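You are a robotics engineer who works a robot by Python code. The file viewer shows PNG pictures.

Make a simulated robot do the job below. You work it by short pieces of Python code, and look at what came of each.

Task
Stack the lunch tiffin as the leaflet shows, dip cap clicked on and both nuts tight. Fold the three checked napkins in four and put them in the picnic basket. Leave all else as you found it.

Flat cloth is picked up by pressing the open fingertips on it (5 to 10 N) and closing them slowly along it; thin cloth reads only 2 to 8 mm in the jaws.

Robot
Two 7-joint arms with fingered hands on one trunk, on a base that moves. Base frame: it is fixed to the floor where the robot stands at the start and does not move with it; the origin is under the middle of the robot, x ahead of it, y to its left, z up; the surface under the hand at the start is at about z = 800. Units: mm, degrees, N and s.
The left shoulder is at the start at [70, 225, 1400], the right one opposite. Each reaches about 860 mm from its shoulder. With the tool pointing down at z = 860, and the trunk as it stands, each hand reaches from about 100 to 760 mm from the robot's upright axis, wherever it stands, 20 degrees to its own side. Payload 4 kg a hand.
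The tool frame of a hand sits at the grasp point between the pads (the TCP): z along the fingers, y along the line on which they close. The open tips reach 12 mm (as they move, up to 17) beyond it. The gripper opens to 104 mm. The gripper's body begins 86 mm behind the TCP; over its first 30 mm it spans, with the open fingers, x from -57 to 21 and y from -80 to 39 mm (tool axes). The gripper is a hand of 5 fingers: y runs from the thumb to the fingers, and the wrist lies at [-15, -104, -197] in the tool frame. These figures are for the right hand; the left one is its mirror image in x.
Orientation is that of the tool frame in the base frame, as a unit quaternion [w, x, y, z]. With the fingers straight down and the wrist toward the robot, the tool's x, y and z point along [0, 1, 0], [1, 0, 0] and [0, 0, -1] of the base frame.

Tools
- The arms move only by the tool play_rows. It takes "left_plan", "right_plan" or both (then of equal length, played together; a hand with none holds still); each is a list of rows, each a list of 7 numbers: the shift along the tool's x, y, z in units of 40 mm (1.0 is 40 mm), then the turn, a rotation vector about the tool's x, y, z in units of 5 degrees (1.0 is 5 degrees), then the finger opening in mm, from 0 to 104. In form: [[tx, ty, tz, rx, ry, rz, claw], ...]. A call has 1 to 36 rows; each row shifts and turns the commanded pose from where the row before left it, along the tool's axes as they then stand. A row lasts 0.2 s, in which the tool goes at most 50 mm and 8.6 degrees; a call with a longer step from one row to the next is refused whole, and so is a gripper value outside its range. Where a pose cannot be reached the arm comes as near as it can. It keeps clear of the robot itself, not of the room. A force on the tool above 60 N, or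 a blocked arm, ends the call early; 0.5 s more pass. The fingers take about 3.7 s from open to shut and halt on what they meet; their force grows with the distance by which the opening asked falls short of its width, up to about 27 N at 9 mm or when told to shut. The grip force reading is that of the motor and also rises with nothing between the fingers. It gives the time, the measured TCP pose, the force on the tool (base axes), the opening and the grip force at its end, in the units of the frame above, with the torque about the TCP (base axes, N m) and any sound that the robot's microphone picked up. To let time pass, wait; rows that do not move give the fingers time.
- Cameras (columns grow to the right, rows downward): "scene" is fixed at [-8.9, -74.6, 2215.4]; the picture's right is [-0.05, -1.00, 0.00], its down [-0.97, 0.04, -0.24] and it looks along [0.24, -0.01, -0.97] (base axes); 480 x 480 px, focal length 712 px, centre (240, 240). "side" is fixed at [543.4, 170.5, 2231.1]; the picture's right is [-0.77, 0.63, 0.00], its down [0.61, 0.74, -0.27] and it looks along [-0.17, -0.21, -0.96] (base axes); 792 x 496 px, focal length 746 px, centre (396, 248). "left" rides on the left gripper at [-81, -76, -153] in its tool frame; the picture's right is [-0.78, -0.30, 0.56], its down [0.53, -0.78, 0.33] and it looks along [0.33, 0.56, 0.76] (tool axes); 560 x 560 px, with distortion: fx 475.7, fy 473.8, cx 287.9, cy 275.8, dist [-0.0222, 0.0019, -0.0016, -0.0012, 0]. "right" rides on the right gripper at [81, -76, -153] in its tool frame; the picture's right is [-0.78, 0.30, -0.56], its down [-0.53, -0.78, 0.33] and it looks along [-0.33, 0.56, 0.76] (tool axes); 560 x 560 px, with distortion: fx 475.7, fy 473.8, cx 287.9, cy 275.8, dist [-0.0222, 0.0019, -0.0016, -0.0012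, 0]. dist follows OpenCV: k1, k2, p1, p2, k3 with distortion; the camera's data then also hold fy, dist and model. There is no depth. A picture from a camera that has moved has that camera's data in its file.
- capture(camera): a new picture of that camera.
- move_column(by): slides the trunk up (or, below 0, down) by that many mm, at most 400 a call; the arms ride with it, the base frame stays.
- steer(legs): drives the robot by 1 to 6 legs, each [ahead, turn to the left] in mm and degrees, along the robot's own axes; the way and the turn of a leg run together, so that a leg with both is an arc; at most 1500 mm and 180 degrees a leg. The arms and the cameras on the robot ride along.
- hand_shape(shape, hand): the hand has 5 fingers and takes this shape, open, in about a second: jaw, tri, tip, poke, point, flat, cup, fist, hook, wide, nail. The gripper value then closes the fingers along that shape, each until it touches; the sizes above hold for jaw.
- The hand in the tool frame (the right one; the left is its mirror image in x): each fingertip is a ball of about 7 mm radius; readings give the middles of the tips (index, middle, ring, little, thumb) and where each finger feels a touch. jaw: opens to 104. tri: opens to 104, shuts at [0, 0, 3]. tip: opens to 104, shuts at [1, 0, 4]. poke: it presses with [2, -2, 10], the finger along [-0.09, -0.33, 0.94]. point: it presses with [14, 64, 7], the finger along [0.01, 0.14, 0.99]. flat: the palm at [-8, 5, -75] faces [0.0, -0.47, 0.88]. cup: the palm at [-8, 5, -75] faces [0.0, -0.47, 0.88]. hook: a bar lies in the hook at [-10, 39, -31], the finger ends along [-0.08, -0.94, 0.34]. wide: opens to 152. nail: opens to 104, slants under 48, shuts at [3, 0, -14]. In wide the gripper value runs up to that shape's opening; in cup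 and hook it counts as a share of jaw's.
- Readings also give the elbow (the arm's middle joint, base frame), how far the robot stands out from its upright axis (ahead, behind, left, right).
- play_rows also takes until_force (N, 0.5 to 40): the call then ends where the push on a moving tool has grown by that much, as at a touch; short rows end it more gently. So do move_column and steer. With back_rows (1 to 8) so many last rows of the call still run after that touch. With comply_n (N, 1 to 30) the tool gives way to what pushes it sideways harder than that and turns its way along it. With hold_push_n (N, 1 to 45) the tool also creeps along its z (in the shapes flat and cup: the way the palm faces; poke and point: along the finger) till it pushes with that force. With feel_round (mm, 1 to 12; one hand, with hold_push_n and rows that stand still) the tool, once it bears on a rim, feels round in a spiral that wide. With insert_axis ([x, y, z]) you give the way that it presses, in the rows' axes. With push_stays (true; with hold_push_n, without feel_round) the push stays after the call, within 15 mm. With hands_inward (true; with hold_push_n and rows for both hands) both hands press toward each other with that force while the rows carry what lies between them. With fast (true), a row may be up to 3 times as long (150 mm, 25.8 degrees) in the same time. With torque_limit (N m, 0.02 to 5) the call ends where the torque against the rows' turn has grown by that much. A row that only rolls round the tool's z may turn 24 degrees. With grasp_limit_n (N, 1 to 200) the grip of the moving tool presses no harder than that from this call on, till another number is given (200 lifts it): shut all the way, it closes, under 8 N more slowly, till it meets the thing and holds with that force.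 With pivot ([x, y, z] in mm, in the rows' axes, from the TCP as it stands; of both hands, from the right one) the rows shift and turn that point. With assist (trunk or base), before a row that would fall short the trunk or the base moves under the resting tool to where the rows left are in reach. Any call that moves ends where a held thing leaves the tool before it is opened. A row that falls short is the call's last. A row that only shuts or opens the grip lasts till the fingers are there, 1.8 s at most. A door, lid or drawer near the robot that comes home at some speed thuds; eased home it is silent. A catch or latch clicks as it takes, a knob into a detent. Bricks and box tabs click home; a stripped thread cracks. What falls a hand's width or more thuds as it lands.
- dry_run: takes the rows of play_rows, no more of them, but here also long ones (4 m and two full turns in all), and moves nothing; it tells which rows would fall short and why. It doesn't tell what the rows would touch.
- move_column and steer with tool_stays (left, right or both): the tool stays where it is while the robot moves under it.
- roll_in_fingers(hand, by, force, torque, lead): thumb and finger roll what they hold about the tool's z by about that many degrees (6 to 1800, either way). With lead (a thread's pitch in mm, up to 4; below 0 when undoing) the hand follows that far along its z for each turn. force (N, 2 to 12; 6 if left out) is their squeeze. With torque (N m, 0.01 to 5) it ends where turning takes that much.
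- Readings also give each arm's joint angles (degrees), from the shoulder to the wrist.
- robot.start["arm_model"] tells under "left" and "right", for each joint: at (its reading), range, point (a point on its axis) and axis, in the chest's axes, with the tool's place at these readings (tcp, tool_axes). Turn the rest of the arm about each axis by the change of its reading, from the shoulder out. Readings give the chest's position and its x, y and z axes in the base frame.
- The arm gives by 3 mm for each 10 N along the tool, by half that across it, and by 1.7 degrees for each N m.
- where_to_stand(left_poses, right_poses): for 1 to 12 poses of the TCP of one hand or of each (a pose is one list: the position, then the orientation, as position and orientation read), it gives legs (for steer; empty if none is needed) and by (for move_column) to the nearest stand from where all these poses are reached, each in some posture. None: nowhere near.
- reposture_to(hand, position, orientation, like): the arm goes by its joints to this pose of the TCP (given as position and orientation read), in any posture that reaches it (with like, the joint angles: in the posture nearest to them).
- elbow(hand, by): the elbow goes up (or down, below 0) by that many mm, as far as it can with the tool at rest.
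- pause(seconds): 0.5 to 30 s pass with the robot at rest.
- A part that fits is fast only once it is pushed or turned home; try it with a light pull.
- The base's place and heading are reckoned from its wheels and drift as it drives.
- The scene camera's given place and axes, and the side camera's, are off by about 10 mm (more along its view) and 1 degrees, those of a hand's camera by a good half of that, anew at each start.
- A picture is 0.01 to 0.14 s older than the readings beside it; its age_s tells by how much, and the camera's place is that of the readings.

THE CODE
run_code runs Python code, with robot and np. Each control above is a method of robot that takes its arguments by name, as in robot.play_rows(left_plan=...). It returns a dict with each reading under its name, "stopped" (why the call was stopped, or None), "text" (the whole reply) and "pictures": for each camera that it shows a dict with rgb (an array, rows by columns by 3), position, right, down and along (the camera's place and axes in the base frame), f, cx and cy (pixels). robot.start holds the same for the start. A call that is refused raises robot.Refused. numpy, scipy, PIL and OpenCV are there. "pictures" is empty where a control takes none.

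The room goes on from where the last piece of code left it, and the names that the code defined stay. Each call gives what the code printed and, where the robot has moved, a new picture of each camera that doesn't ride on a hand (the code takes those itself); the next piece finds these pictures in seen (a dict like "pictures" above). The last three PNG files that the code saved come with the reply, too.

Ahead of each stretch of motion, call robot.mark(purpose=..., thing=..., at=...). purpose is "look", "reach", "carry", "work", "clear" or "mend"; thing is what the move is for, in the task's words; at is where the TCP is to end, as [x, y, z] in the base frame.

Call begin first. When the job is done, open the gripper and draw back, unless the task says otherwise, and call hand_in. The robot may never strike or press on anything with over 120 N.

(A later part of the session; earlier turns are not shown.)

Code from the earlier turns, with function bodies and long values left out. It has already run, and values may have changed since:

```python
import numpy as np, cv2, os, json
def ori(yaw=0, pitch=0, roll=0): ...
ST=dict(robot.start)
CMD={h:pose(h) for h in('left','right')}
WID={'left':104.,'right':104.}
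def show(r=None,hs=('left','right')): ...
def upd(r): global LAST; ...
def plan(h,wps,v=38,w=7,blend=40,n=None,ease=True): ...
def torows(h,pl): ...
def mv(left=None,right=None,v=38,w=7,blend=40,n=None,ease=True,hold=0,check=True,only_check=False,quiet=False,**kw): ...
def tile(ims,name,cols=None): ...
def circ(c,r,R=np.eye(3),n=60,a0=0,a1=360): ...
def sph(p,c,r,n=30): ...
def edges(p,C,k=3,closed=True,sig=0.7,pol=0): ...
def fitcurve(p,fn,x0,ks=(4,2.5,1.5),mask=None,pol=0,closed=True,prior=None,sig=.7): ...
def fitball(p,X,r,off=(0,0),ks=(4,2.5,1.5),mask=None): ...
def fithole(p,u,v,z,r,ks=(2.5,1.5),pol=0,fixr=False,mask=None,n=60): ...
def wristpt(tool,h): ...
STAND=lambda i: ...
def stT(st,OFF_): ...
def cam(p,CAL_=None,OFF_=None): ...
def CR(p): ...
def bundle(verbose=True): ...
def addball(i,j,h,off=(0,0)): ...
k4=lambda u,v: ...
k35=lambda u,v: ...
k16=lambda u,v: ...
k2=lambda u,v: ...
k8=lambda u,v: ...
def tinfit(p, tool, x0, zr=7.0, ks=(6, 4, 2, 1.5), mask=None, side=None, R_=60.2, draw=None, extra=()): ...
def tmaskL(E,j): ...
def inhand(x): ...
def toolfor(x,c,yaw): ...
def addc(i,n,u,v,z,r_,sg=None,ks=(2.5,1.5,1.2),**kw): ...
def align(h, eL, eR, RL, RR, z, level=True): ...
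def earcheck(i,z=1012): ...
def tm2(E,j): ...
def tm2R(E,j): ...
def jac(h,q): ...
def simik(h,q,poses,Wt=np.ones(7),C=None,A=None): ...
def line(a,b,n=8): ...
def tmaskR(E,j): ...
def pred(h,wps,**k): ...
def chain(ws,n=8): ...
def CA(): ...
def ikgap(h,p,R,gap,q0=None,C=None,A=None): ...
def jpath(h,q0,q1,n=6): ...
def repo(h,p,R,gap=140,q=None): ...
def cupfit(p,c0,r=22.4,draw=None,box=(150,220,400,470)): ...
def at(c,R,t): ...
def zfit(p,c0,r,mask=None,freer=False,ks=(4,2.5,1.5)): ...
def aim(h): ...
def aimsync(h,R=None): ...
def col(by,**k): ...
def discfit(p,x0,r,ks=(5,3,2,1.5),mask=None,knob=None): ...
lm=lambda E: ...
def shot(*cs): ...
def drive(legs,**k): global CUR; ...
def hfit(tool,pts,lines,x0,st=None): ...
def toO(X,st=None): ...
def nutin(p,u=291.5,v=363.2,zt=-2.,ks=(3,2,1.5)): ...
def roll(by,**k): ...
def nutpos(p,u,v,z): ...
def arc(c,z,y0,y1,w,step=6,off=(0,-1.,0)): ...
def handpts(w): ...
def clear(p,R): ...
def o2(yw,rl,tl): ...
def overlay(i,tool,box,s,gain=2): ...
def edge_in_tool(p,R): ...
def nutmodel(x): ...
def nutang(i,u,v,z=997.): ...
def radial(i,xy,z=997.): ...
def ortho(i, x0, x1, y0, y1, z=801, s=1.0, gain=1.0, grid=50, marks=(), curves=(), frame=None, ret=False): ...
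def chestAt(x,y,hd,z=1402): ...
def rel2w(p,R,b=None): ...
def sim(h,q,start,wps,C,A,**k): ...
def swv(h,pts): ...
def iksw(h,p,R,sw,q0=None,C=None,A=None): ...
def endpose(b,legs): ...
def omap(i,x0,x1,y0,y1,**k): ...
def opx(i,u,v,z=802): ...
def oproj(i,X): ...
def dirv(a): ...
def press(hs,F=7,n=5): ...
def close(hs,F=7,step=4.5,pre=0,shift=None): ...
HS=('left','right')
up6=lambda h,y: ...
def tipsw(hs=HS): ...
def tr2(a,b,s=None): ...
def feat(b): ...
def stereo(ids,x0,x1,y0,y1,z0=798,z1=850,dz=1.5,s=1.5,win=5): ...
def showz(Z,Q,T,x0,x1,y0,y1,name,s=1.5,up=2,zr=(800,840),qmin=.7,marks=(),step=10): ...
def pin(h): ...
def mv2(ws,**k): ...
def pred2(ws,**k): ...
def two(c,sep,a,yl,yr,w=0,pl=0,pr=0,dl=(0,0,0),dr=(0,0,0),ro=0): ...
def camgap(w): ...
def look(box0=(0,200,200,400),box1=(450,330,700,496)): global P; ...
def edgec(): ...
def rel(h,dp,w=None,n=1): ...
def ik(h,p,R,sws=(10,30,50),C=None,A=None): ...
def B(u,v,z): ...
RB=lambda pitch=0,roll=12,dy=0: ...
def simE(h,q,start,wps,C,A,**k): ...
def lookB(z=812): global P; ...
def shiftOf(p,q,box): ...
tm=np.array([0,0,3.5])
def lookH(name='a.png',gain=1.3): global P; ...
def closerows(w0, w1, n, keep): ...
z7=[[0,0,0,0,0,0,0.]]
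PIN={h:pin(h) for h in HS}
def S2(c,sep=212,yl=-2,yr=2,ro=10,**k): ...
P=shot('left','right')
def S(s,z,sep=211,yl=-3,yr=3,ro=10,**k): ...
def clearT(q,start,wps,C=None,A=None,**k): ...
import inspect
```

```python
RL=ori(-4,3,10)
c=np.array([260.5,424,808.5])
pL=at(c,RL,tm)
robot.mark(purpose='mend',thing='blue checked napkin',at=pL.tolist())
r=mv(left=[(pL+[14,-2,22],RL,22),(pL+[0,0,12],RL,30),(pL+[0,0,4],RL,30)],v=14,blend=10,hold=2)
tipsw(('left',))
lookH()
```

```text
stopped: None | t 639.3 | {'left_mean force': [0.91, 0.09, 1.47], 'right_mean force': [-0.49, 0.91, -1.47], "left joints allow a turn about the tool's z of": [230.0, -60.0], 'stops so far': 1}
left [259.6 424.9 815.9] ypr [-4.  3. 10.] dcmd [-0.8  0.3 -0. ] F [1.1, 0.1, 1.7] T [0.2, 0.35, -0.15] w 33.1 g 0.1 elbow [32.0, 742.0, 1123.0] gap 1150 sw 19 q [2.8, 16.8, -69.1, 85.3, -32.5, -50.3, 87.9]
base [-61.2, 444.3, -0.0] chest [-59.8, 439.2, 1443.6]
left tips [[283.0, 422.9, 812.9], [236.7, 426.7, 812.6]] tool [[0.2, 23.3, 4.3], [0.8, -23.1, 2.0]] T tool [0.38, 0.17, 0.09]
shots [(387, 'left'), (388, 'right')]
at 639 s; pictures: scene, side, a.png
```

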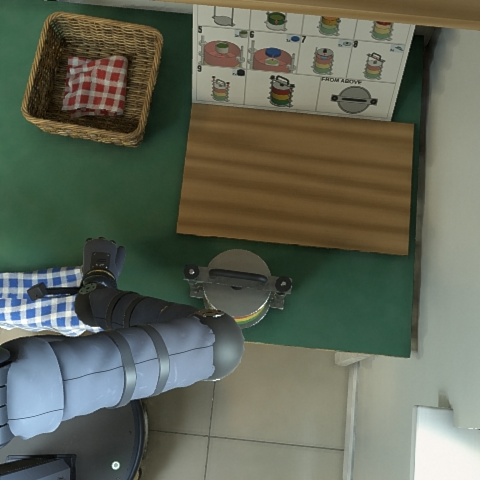

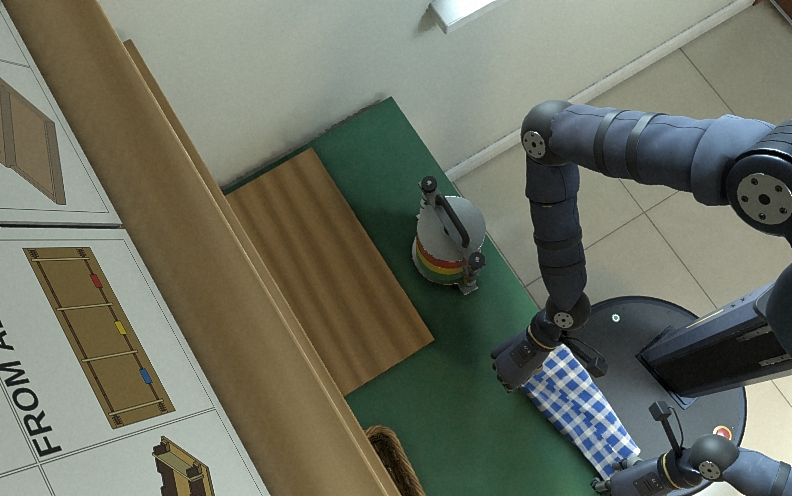

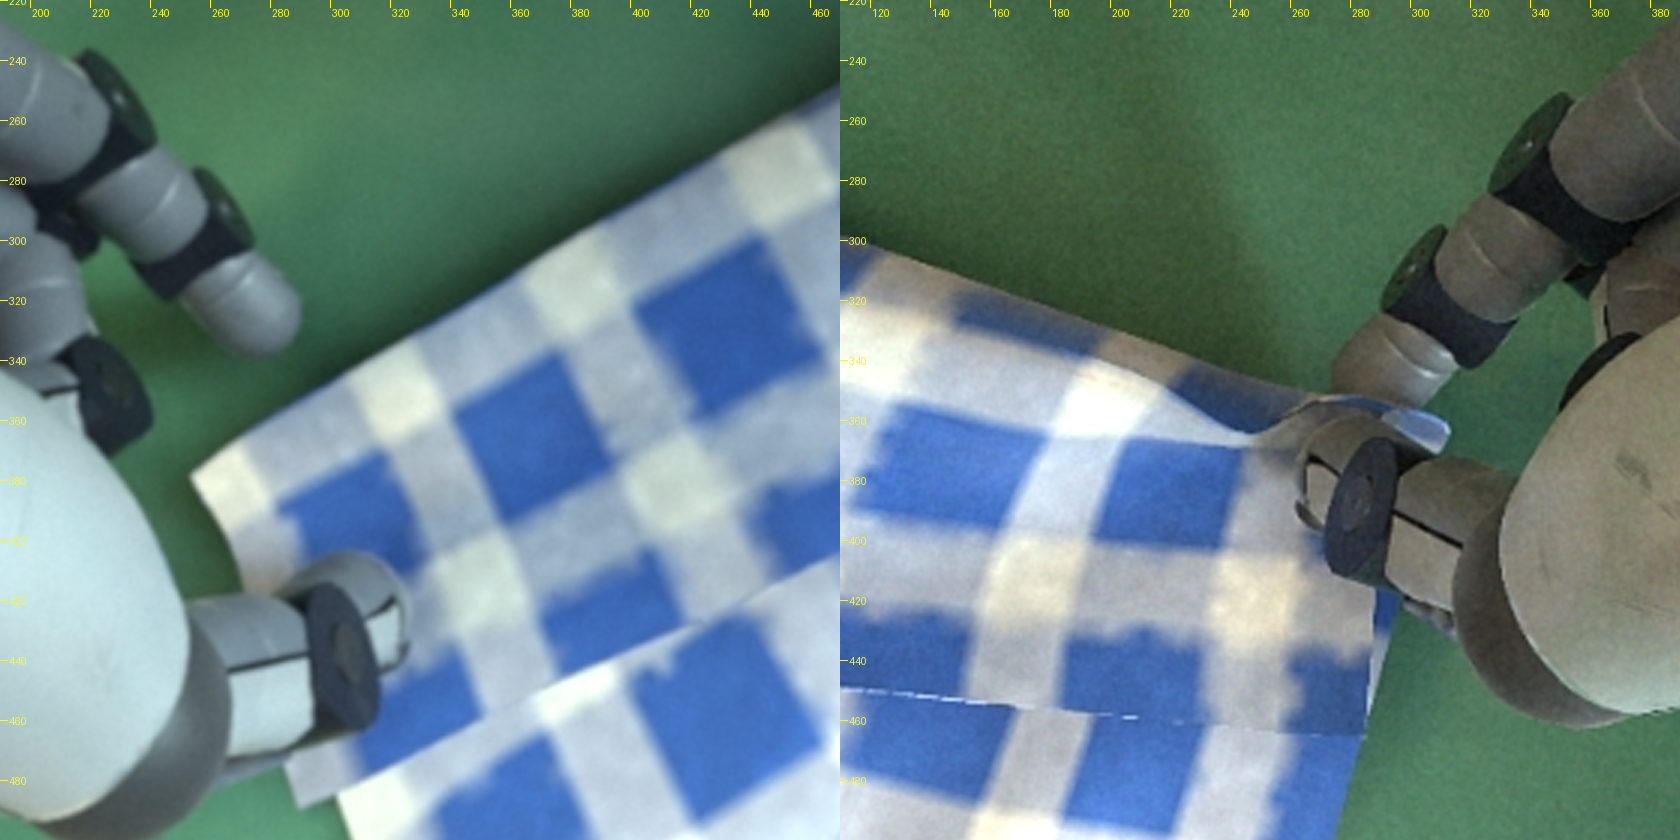

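```python
robot.mark(purpose='mend',thing='blue checked napkin',at=[254,425,811])
r=press(('left',),F=6,n=5);tipsw(('left',))
r=upd(robot.play_rows(left_plan=closerows(30,10,8,-0.8),hold_push_n=6));WID['left']=10;show(r,('left',));tipsw(('left',))
lookH()
```

```text
stopped: None | t 640.5 | {'left_mean force': [1.18, 0.78, 3.5], 'right_mean force': [-0.47, 0.91, -1.47], "left joints allow a turn about the tool's z of": [230.0, -60.0], 'stops so far': 1}
left [259.7 423.9 814.5] ypr [-4.  3. 10.] dcmd [-0.7 -0.7 -1.4] F [0.5, 1.6, 6.1] T [0.12, 0.41, -0.21] w 30.6 g 0.0 elbow [33.0, 741.0, 1123.0] gap 1149 sw 19 q [2.9, 16.6, -69.1, 84.7, -32.5, -49.9, 87.9]
base [-61.2, 444.3, -0.0] chest [-60.4, 439.4, 1443.7]
left tips [[281.9, 422.3, 812.4], [236.9, 425.9, 810.4]] tool [[0.3, 22.1, 3.2], [1.1, -23.1, 2.8]] T tool [0.45, 0.08, 0.14]
stopped: None | t 642.6 | {"left joints allow a turn about the tool's z of": [230.0, -60.0], 'stops so far': 1}
left [253.7 423.2 811.9] ypr [-4.1  3.3 10.1] dcmd [-6.7 -1.4 -4. ] F [2.4, 0.0, 7.4] T [0.16, 0.28, -0.19] w 8.9 g 4.1 elbow [28.0, 740.0, 1122.0] gap 1147 sw 17 q [2.0, 16.4, -69.1, 84.5, -34.2, -49.7, 88.9]
base [-61.2, 444.3, -0.0] chest [-60.0, 439.2, 1443.6]
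left tips [[260.5, 421.5, 809.8], [246.8, 422.6, 811.4]] tool [[-0.8, 6.8, 2.7], [-1.0, -6.9, 0.3]] T tool [0.32, 0.13, 0.14]
shots [(389, 'left'), (390, 'right')]
at 643 s; pictures: scene, side, a.png
```

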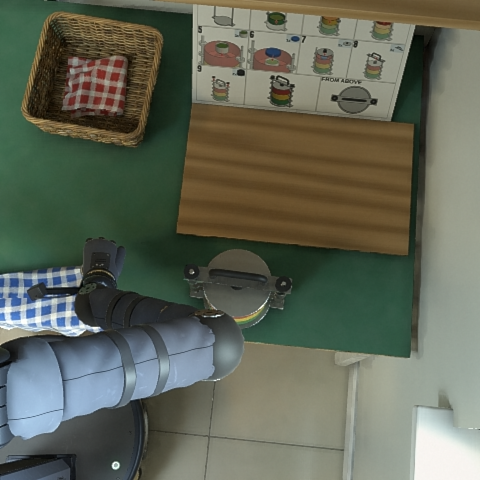

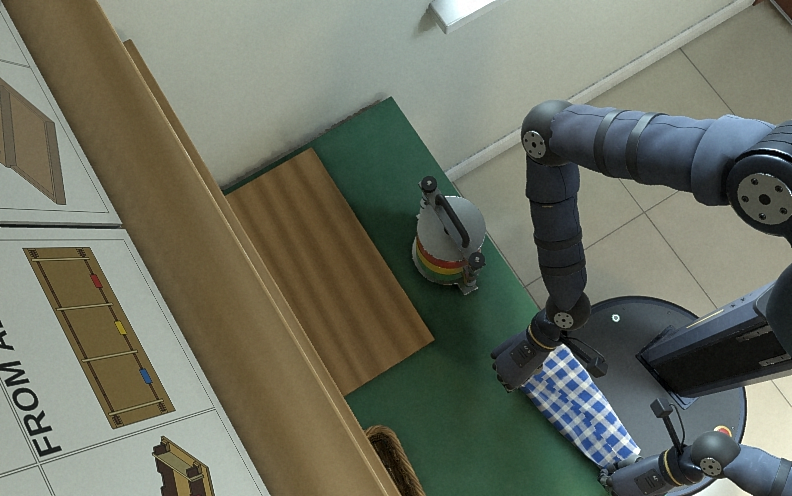

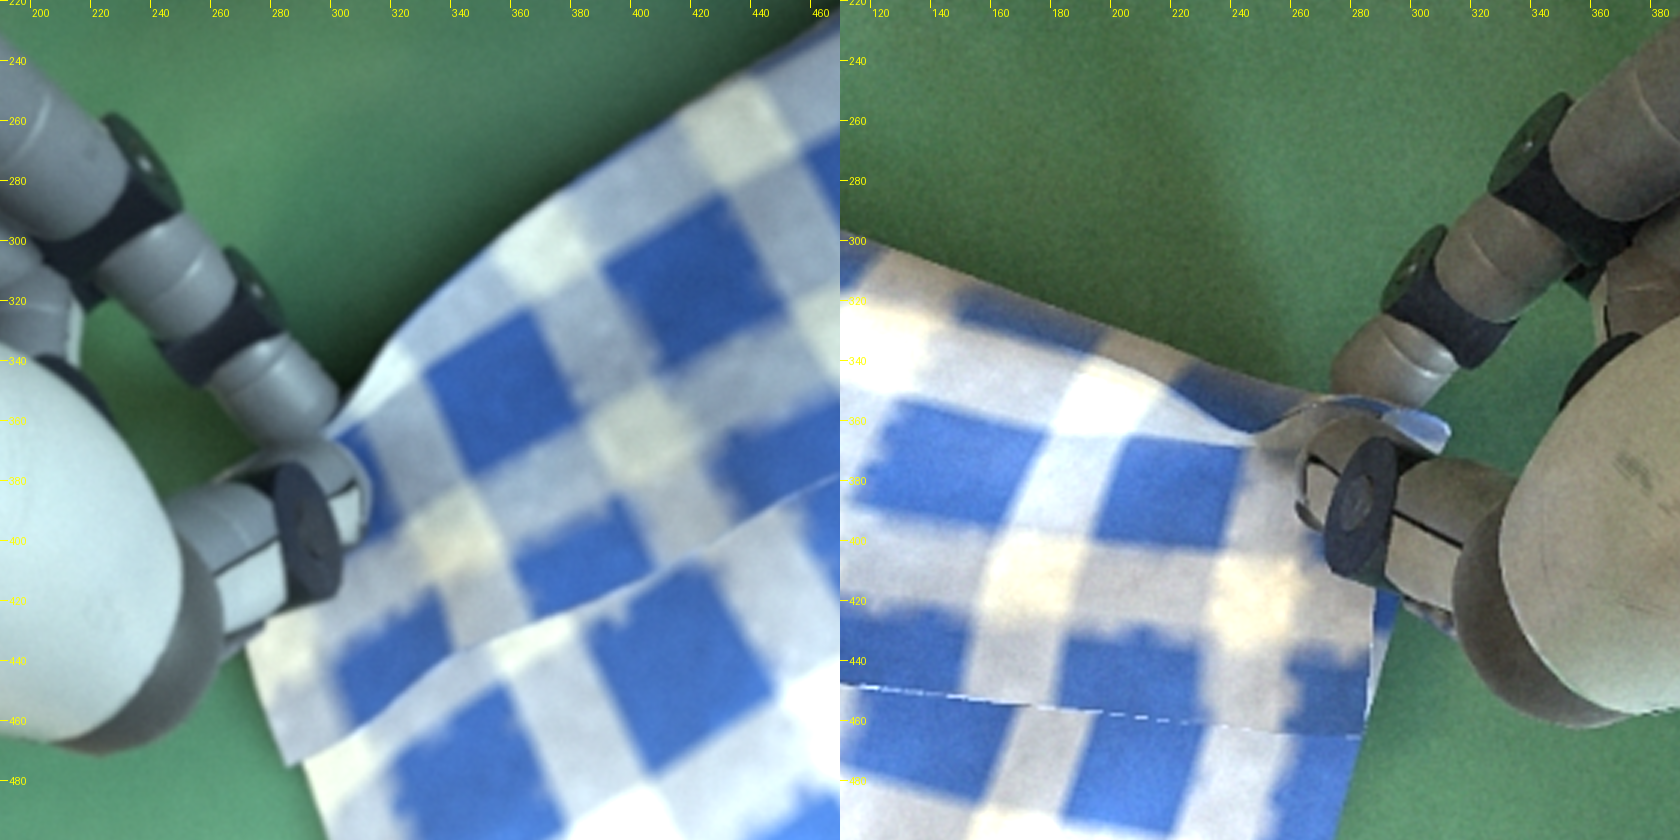

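```python
r=upd(robot.play_rows(left_plan=z7*3,grasp_limit_n=7));WID['left']=0
r=upd(robot.play_rows(left_plan=z7*2,grasp_limit_n=14));show(r,('left',));tipsw(('left',))
aimsync('left')
PIN['left']=pin('left')
RL=ori(-8,0,10)
robot.mark(purpose='carry',thing='blue checked napkin',at=[275,418,824])
p0=CMD['left'][0]
r=mv(left=[(p0+[1,-1,10],CMD['left'][1],0),(at([278,417,820],RL,PIN['left']),RL,0)],v=8,blend=6)
tipsw();lookH()
```

```text
stopped: None | t 644.1 | {'left_mean force': [1.79, -0.27, 7.4], 'right_mean force': [-0.5, 0.9, -1.46], "left joints allow a turn about the tool's z of": [230.0, -60.0], 'stops so far': 1}
left [253.5 423.1 812.1] ypr [-4.1  3.3 10.1] dcmd [-6.9 -1.5 -3.8] F [1.8, -0.3, 7.2] T [0.16, 0.27, -0.18] w 7.6 g 14.6 elbow [28.0, 740.0, 1122.0] gap 1147 sw 17 q [1.9, 16.4, -69.1, 84.5, -34.2, -49.7, 88.8]
base [-61.2, 444.3, -0.0] chest [-60.1, 439.2, 1443.6]
left tips [[260.5, 421.9, 808.9], [247.3, 422.1, 809.7]] tool [[-0.1, 6.9, 3.7], [-1.0, -6.3, 2.3]] T tool [0.31, 0.13, 0.14]
stopped: None | t 645.8 | {"left joints allow a turn about the tool's z of": [200.0, -60.0], 'stops so far': 1}
left [278.5 418.9 821.5] ypr [-7.9 -0.2  9.9] dcmd [ 0.6  0.8 -1.4] F [-0.4, -1.5, -0.1] T [0.12, 0.01, -0.02] w 8.0 g 13.6 elbow [58.0, 743.0, 1126.0] gap 1154 sw 26 q [7.5, 17.0, -69.6, 85.2, -21.5, -49.1, 79.0]
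base [-61.2, 444.3, -0.0] chest [-59.7, 439.2, 1443.6]
left tips [[285.1, 414.9, 819.3], [272.1, 418.4, 819.4]] tool [[-2.6, 7.1, 2.7], [-1.0, -6.3, 2.3]] T tool [0.03, 0.12, 0.01]
right tips [[284.5, 204.1, 819.7], [270.0, 205.0, 822.0]] tool [[0.7, 7.7, 3.7], [0.9, -6.8, 1.5]] T tool [-0.02, -0.08, 0.05]
shots [(391, 'left'), (392, 'right')]
at 646 s; pictures: scene, side, a.png
```

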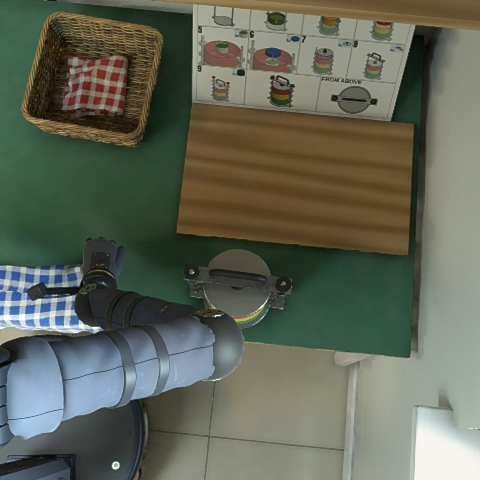

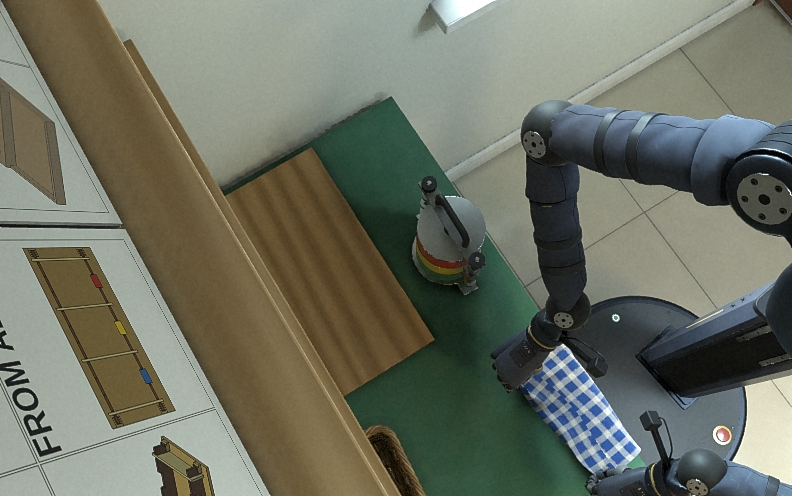

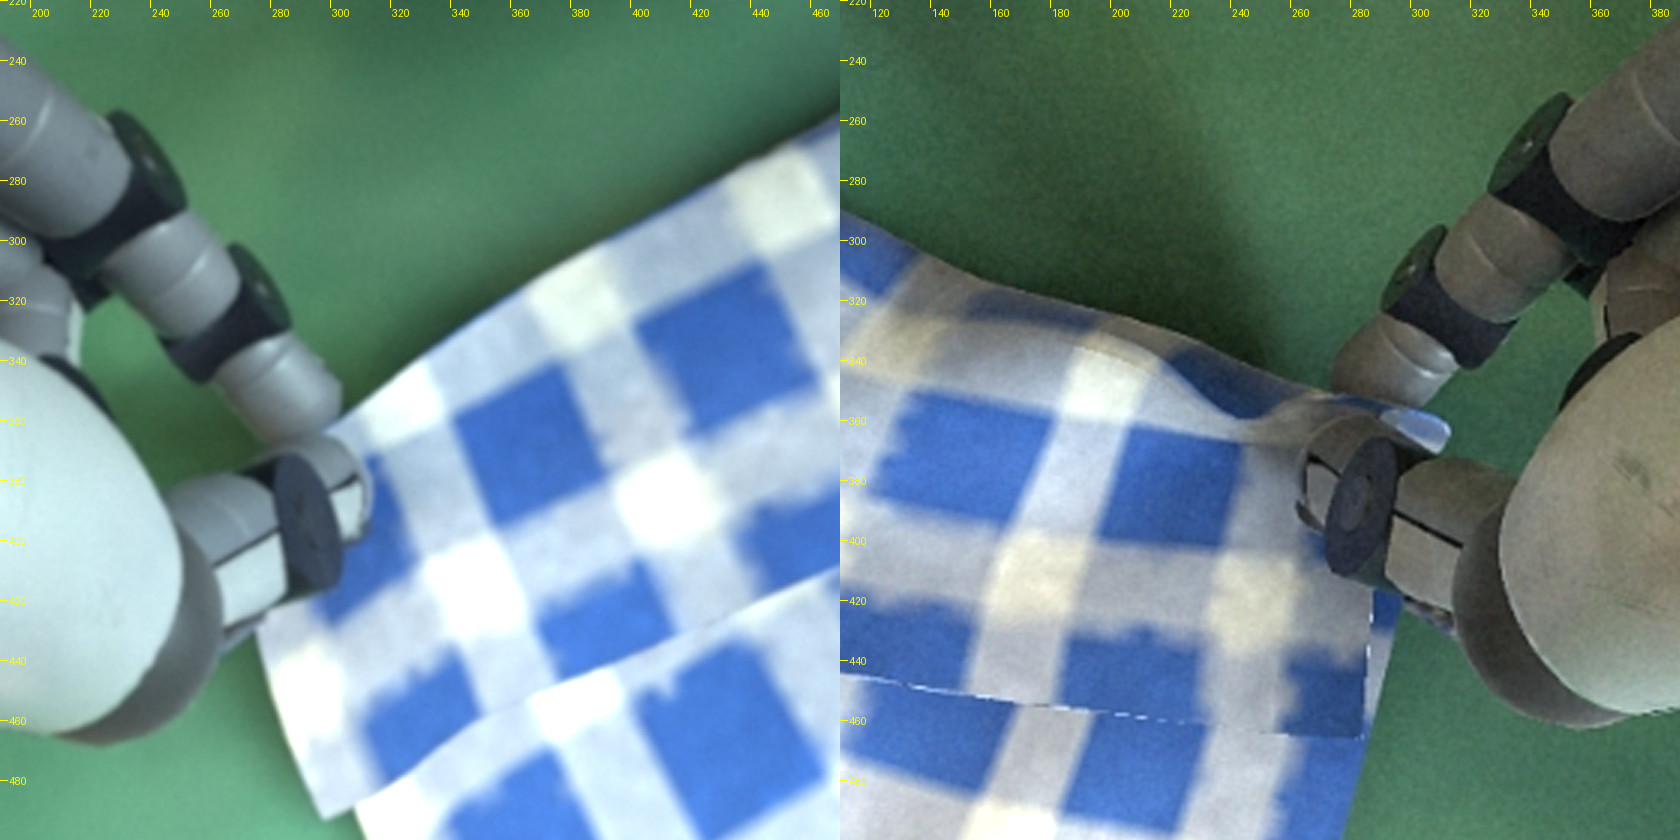

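```python
PIN={h:pin(h) for h in HS}
l1,r1=S(172,818,sep=211)
l0,r0=S(130,819,sep=211)
robot.mark(purpose='work',thing='blue checked napkin',at=l1[0].tolist())
r=mv(left=[l0,l1],right=[r0,r1],v=9,blend=10)
look(box0=(0,200,220,420),box1=(450,290,700,496))
tipsw()
tile([omap(p,130,390,150,480,z=803,s=2.5,grid=20,curves=edgec()) for p in P[:2]],'b.png')
```

```text
stopped: None | t 648.3 | {"left joints allow a turn about the tool's z of": [120.0, -50.0], "right joints allow a turn about the tool's z of": [210.0, -310.0], 'stops so far': 1}
left [354.9 410.6 818.8] ypr [-10.2  -0.3   9.8] dcmd [ 0.6  1.2 -1.3] F [-2.7, 1.1, 0.8] T [-0.15, -0.34, -0.08] w 8.0 g 14.3 elbow [114.0, 721.0, 1135.0] gap 1139 sw 37 q [17.5, 13.0, -69.5, 74.3, -10.6, -43.2, 72.5]
right [325.7 196.7 820.4] ypr [ -4.8   0.2 -10.2] dcmd [-0.5 -0.1 -0. ] F [0.3, -0.6, -1.7] T [0.11, 0.0, 0.06] w 6.7 g 6.8 elbow [100.0, -26.0, 1235.0] gap 398 sw 102 q [22.9, 50.1, -86.1, 89.7, -20.9, -35.5, 113.7]
base [-61.2, 444.3, -0.0] chest [-59.9, 439.2, 1443.3]
shots [(393, 'scene'), (394, 'side'), (395, 'left'), (396, 'right')]
left tips [[361.3, 406.4, 816.5], [348.4, 410.4, 816.7]] tool [[-2.6, 7.1, 2.7], [-1.0, -6.3, 2.3]] T tool [-0.34, -0.09, 0.14]
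right tips [[333.5, 197.4, 816.9], [319.0, 198.4, 819.1]] tool [[0.7, 7.7, 3.7], [0.9, -6.8, 1.5]] T tool [0.02, 0.11, -0.06]
at 648 s; pictures: scene, side, a.png, b.png
```

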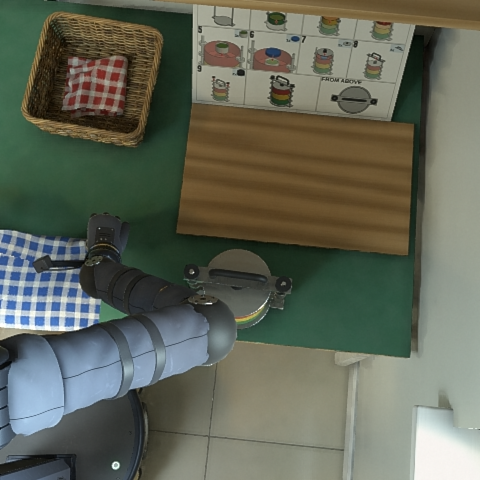

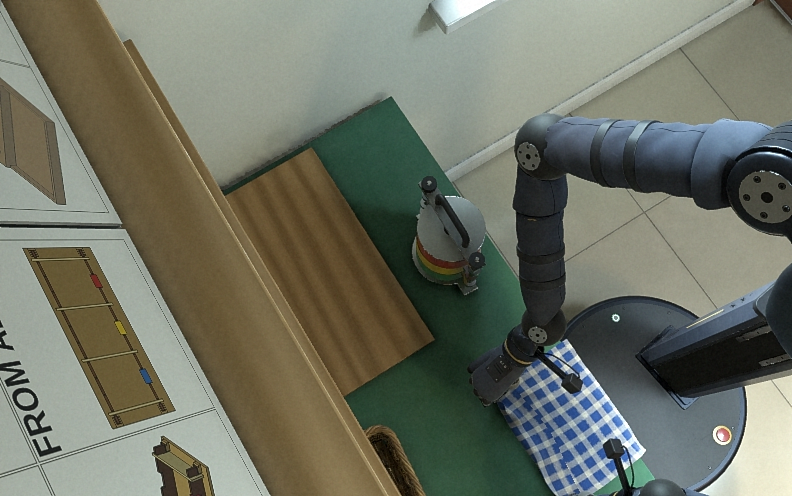

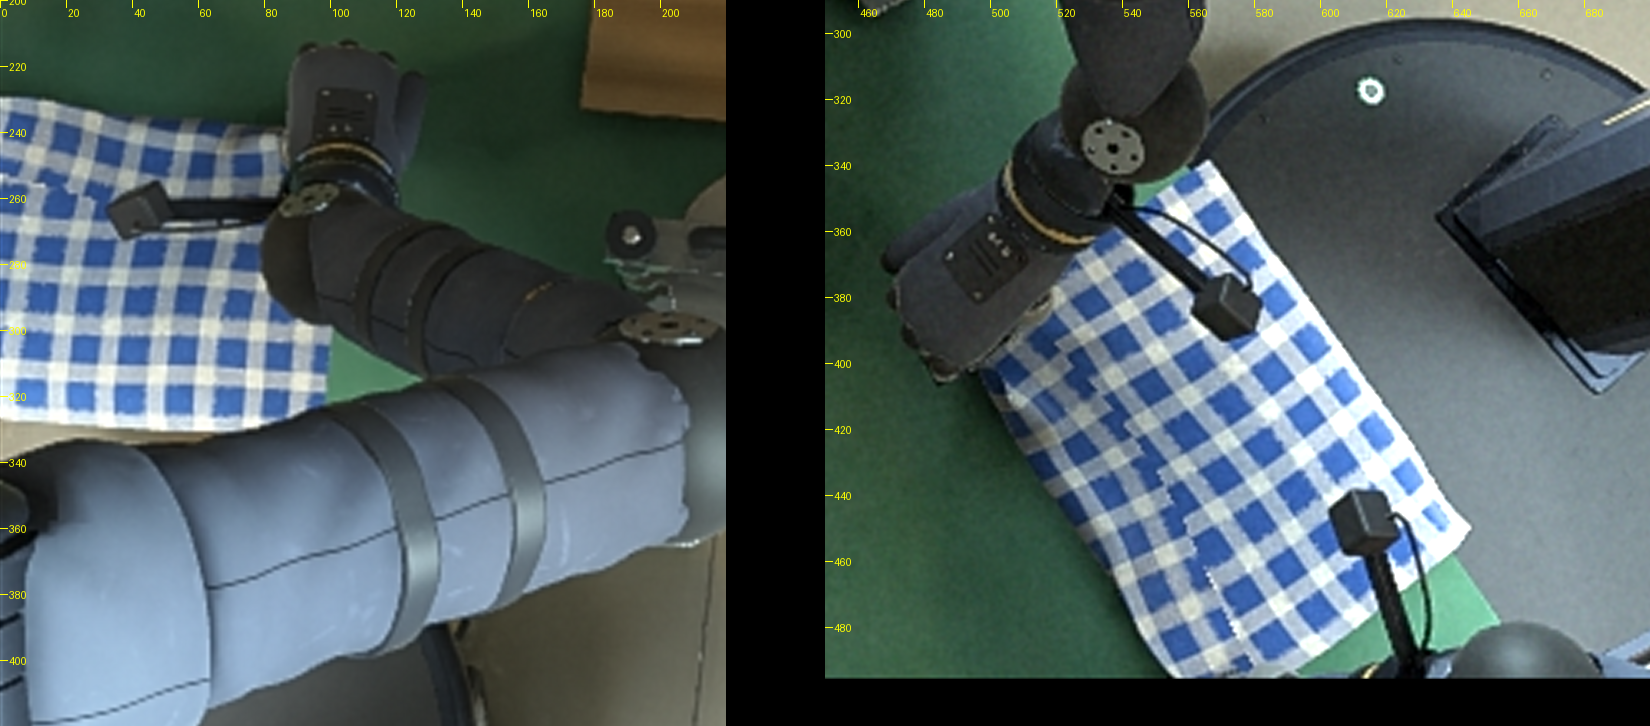

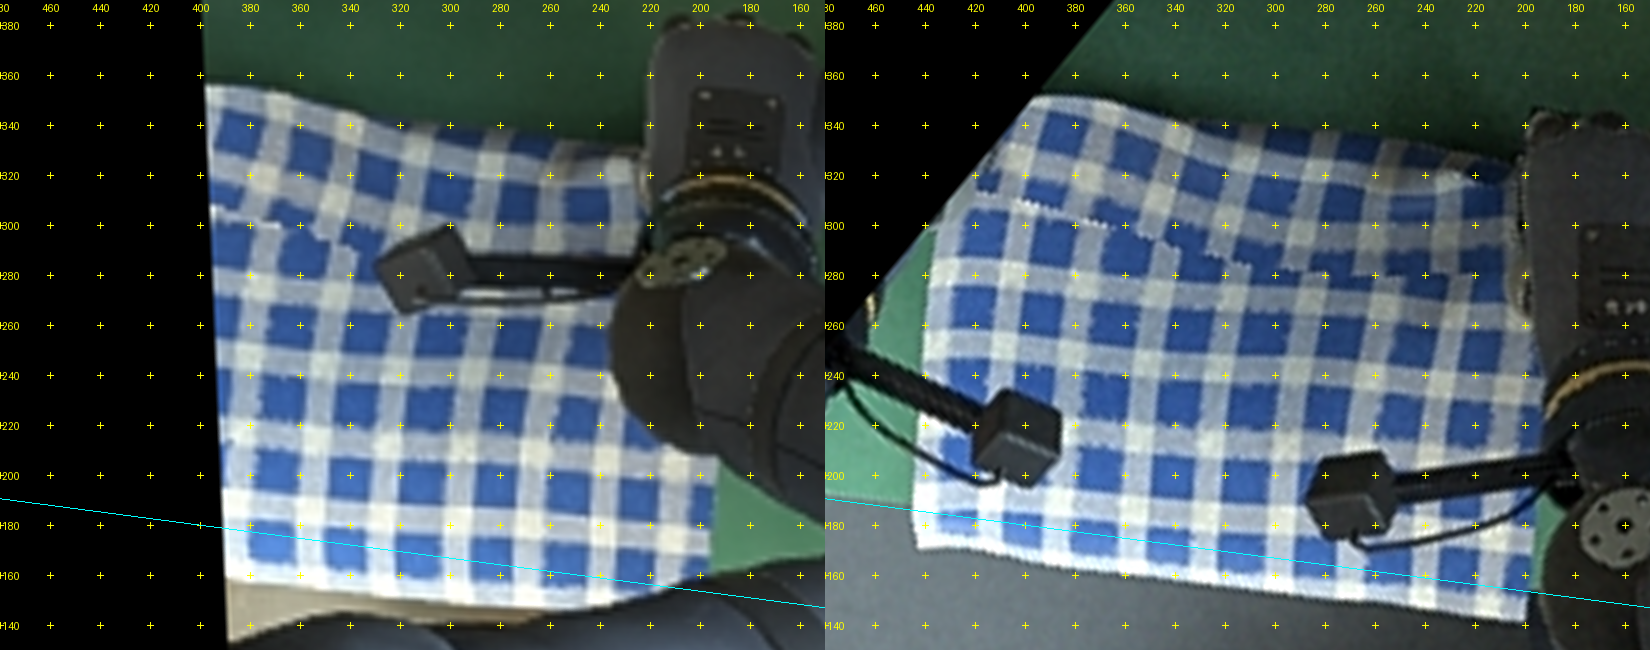

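```python
l1,r1=S(202,816,sep=212)
l2,r2=S(204,812.5,sep=212)
robot.mark(purpose='carry',thing='blue checked napkin',at=l2[0].tolist())
r=mv(left=[l1,l2],right=[r1,r2],v=8,blend=5)
robot.mark(purpose='clear',thing='blue checked napkin',at=(l2[0]+[0,0,16]).tolist())
r=upd(robot.play_rows(left_plan=[[0,0,0,0,0,0,16.]]*3,right_plan=[[0,0,0,0,0,0,16.]]*3,grasp_limit_n=200));WID['left']=WID['right']=16
RL=ori(-5,-6,10);RR=ori(-3,-6,-10)
r=mv(left=[(l2[0]+[0,0,18],l2[1],24),(l2[0]+[-22,3,26],RL,40)],right=[(r2[0]+[0,0,18],r2[1],24),(r2[0]+[-22,1,26],RR,40)],v=14,blend=10)
look(box0=(0,180,220,400),box1=(450,290,700,496))
tipsw()
tile([omap(p,150,410,150,480,z=803,s=2.5,grid=20,curves=edgec()) for p in P],'c.png',cols=2)
```

```text
stopped: None | t 649.9 | {"left joints allow a turn about the tool's z of": [100.0, -40.0], "right joints allow a turn about the tool's z of": [180.0, -320.0], 'stops so far': 1}
left [386.3 405.9 813.6] ypr [-10.2  -0.3   9.8] dcmd [ 0.2  0.2 -1. ] F [-0.7, -0.7, 1.8] T [0.19, 0.01, -0.06] w 8.0 g 13.7 elbow [134.0, 703.0, 1140.0] gap 1124 sw 40 q [21.0, 9.9, -68.9, 67.0, -7.5, -39.8, 70.4]
right [358.1 192.7 815.2] ypr [ -4.6   0.2 -10.2] dcmd [0.2 0.6 0.3] F [1.6, 0.4, -2.2] T [0.02, 0.21, 0.01] w 6.7 g 6.4 elbow [120.0, -16.0, 1233.0] gap 410 sw 101 q [27.2, 47.7, -87.8, 84.1, -17.4, -32.0, 112.5]
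base [-61.2, 444.3, -0.0] chest [-59.9, 439.1, 1443.6]
stopped: None | t 652.8 | {"left joints allow a turn about the tool's z of": [50.0, -50.0], "right joints allow a turn about the tool's z of": [180.0, -320.0], 'stops so far': 1}
left [365.2 409.1 839.9] ypr [-4.8 -6.2 10.1] dcmd [ 1.1  0.4 -0.7] F [0.5, 0.3, 0.8] T [0.04, 0.1, -0.17] w 40.7 g 0.0 elbow [133.0, 718.0, 1141.0] gap 1139 sw 39 q [21.0, 12.5, -68.8, 76.8, -0.4, -51.4, 70.0]
right [335.4 193.8 841.3] ypr [-2.9 -5.9 -9.9] dcmd [-0.5  0.7  0.4] F [1.2, 0.9, -0.8] T [-0.11, 0.21, -0.09] w 35.5 g 0.0 elbow [129.0, -36.0, 1262.0] gap 392 sw 106 q [33.5, 52.7, -93.8, 92.7, -3.1, -33.0, 102.4]
base [-61.2, 444.3, -0.0] chest [-59.6, 439.3, 1443.1]
shots [(397, 'scene'), (398, 'side'), (399, 'left'), (400, 'right')]
left tips [[390.9, 405.6, 832.7], [337.6, 411.2, 839.8]] tool [[-0.1, 26.5, 4.5], [-0.2, -27.5, 3.1]] T tool [0.13, 0.05, 0.15]
right tips [[361.9, 193.1, 834.1], [307.8, 195.7, 840.1]] tool [[-0.6, 27.1, 4.4], [0.3, -27.4, 4.1]] T tool [0.19, -0.11, 0.14]
at 653 s; pictures: scene, side, a.png, b.png, c.png
```

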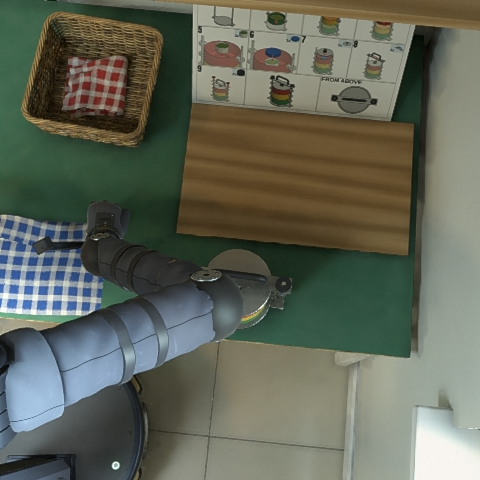

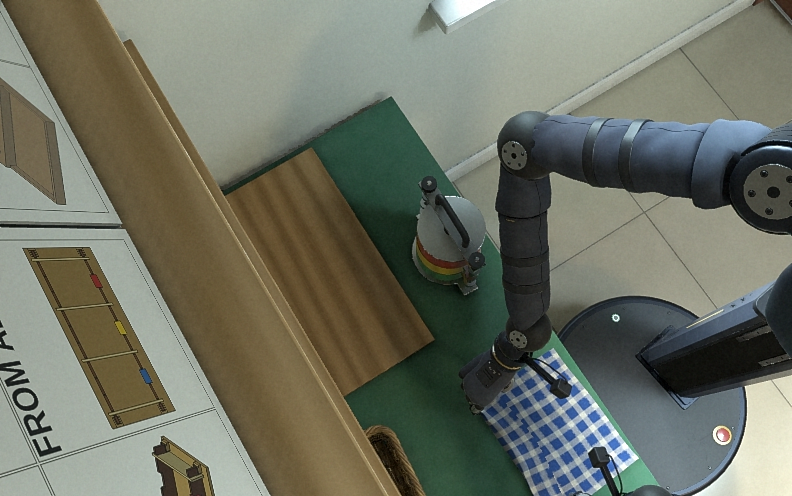

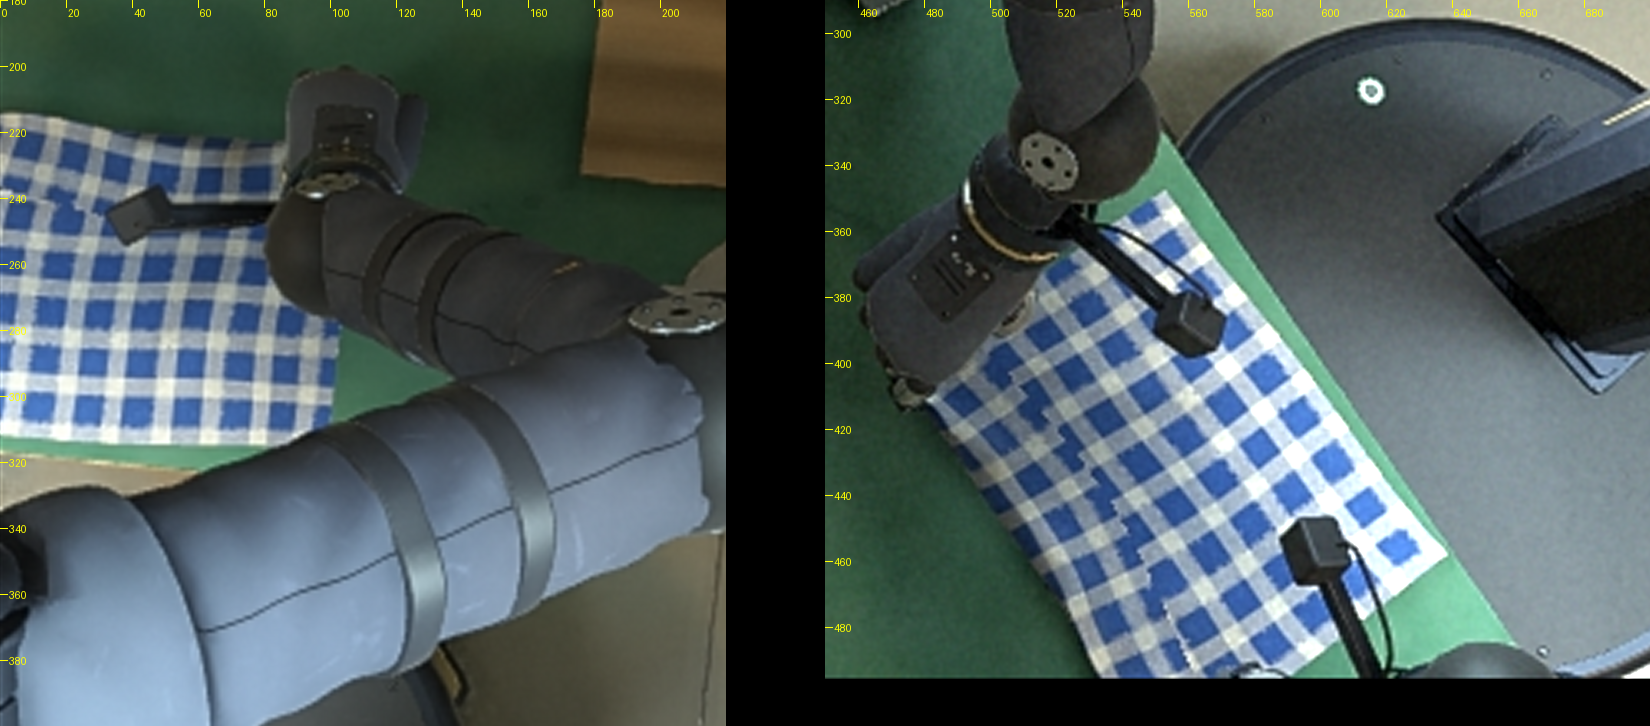

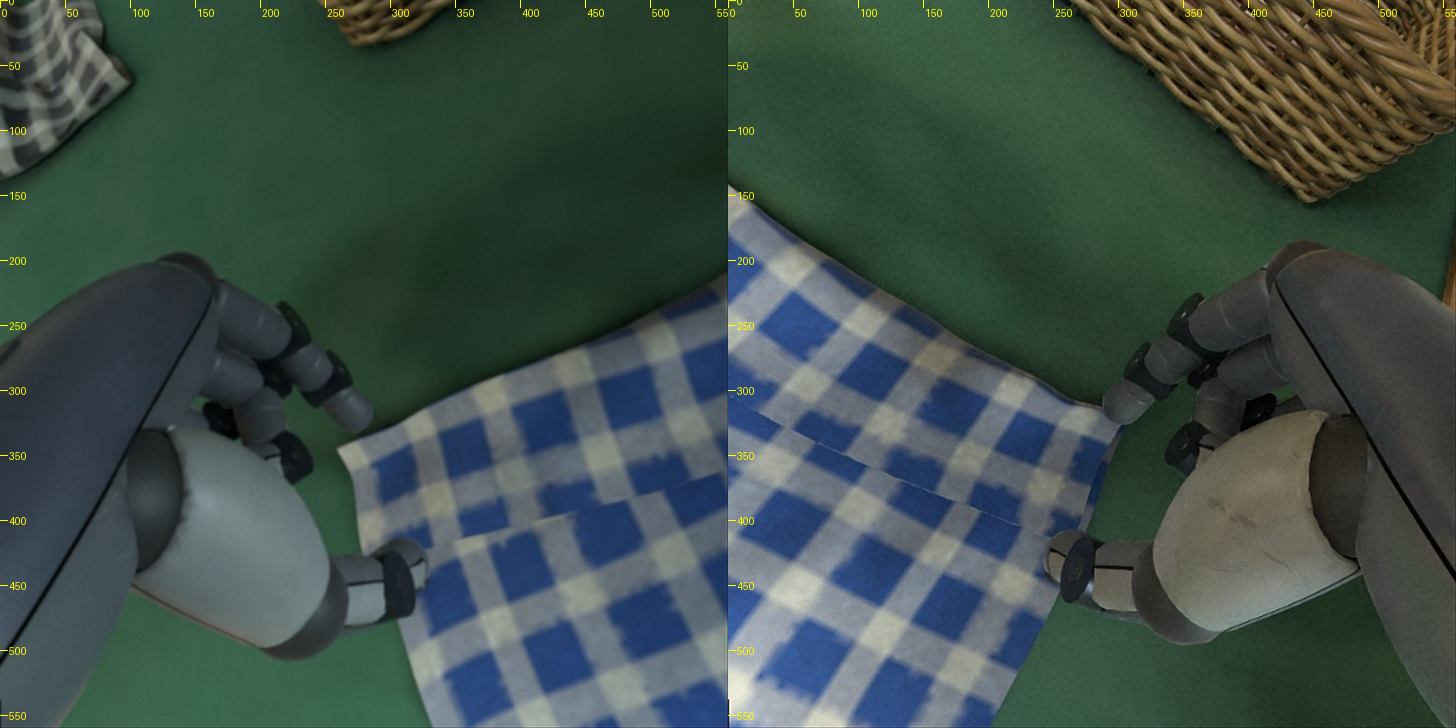

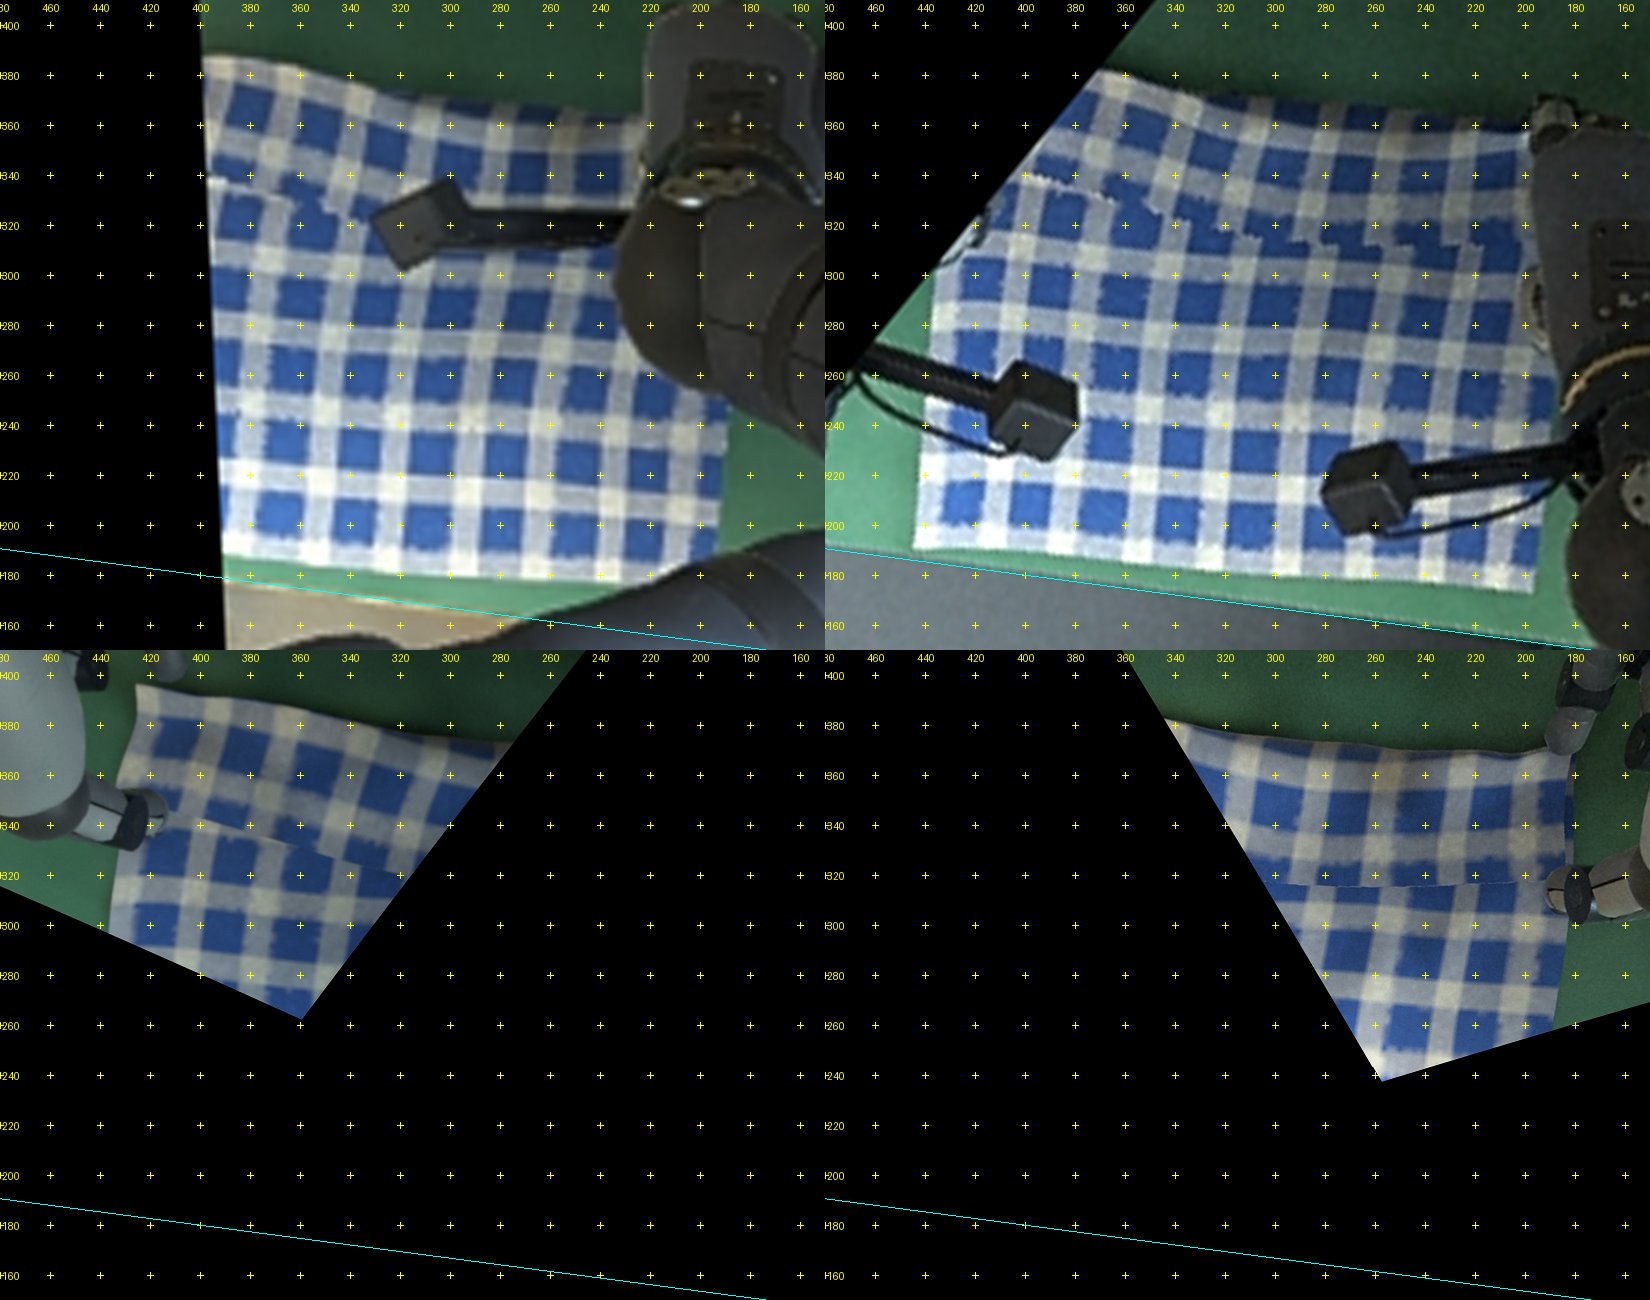

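```python
IX={h:np.array(ST[h+'_fingertips'])[0] for h in HS}
tl=np.array([357,416,812.5]);tr_=np.array([328,203,812.5])
robot.mark(purpose='reach',thing='blue checked napkin',at=at(tl,RL,IX['left']).tolist())
r=mv(left=[(at(tl+[3,0,12],RL,IX['left']),RL,40),(at(tl,RL,IX['left']),RL,40)],right=[(at(tr_+[3,0,12],RR,IX['right']),RR,40),(at(tr_,RR,IX['right']),RR,40)],v=12,blend=8)
r=press(HS,F=5,n=5);tipsw()
lookH()
```

```text
stopped: None | t 654.5 | {"left joints allow a turn about the tool's z of": [130.0, -50.0], "right joints allow a turn about the tool's z of": [200.0, -320.0], 'stops so far': 1}
left [331.7 420.  819.1] ypr [-4.9 -6.2 10. ] dcmd [ 0.4  0.4 -0.5] F [0.2, -1.0, 1.4] T [0.16, 0.08, 0.02] w 40.9 g 0.0 elbow [108.0, 728.0, 1134.0] gap 1145 sw 36 q [16.4, 14.3, -69.0, 78.2, -5.4, -49.5, 72.6]
right [301.1 203.8 819.9] ypr [-2.9 -5.9 -9.9] dcmd [-0.4  0.1  0.2] F [0.3, 0.8, -0.8] T [-0.05, 0.1, 0.02] w 35.7 g 0.1 elbow [110.0, -31.0, 1245.0] gap 394 sw 105 q [26.6, 51.4, -91.1, 92.4, -10.8, -34.6, 106.6]
base [-61.2, 444.3, -0.0] chest [-59.8, 439.1, 1443.1]
stopped: None | t 656.0 | {'left_mean force': [0.26, 0.42, 2.43], 'right_mean force': [-0.29, 0.27, 2.41], "left joints allow a turn about the tool's z of": [120.0, -50.0], "right joints allow a turn about the tool's z of": [190.0, -320.0], 'stops so far': 1}
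left [331.9 418.9 815.3] ypr [-4.9 -5.9 10. ] dcmd [ 0.6 -0.7 -4.3] F [-0.1, 1.0, 4.7] T [-0.07, -0.05, -0.07] w 40.9 g 0.1 elbow [107.0, 725.0, 1133.0] gap 1142 sw 36 q [16.2, 13.7, -68.9, 76.9, -6.0, -48.7, 72.9]
right [301.2 205.2 814.9] ypr [-2.8 -5.6 -9.9] dcmd [-0.3  1.5 -4.8] F [-0.6, 0.8, 4.6] T [-0.16, -0.13, -0.09] w 37.0 g 0.2 elbow [109.0, -28.0, 1241.0] gap 397 sw 104 q [25.8, 50.6, -90.5, 91.1, -12.1, -34.1, 107.2]
base [-61.2, 444.3, -0.0] chest [-60.5, 439.6, 1443.1]
left tips [[357.6, 415.3, 808.2], [304.3, 421.0, 815.1]] tool [[-0.1, 26.5, 4.5], [-0.2, -27.5, 3.1]] T tool [-0.04, -0.06, 0.08]
right tips [[326.6, 205.3, 808.3], [273.3, 207.2, 813.6]] tool [[0.2, 25.9, 4.2], [0.4, -27.7, 4.1]] T tool [-0.15, -0.15, 0.08]
shots [(401, 'left'), (402, 'right')]
at 656 s; pictures: scene, side, a.png
```

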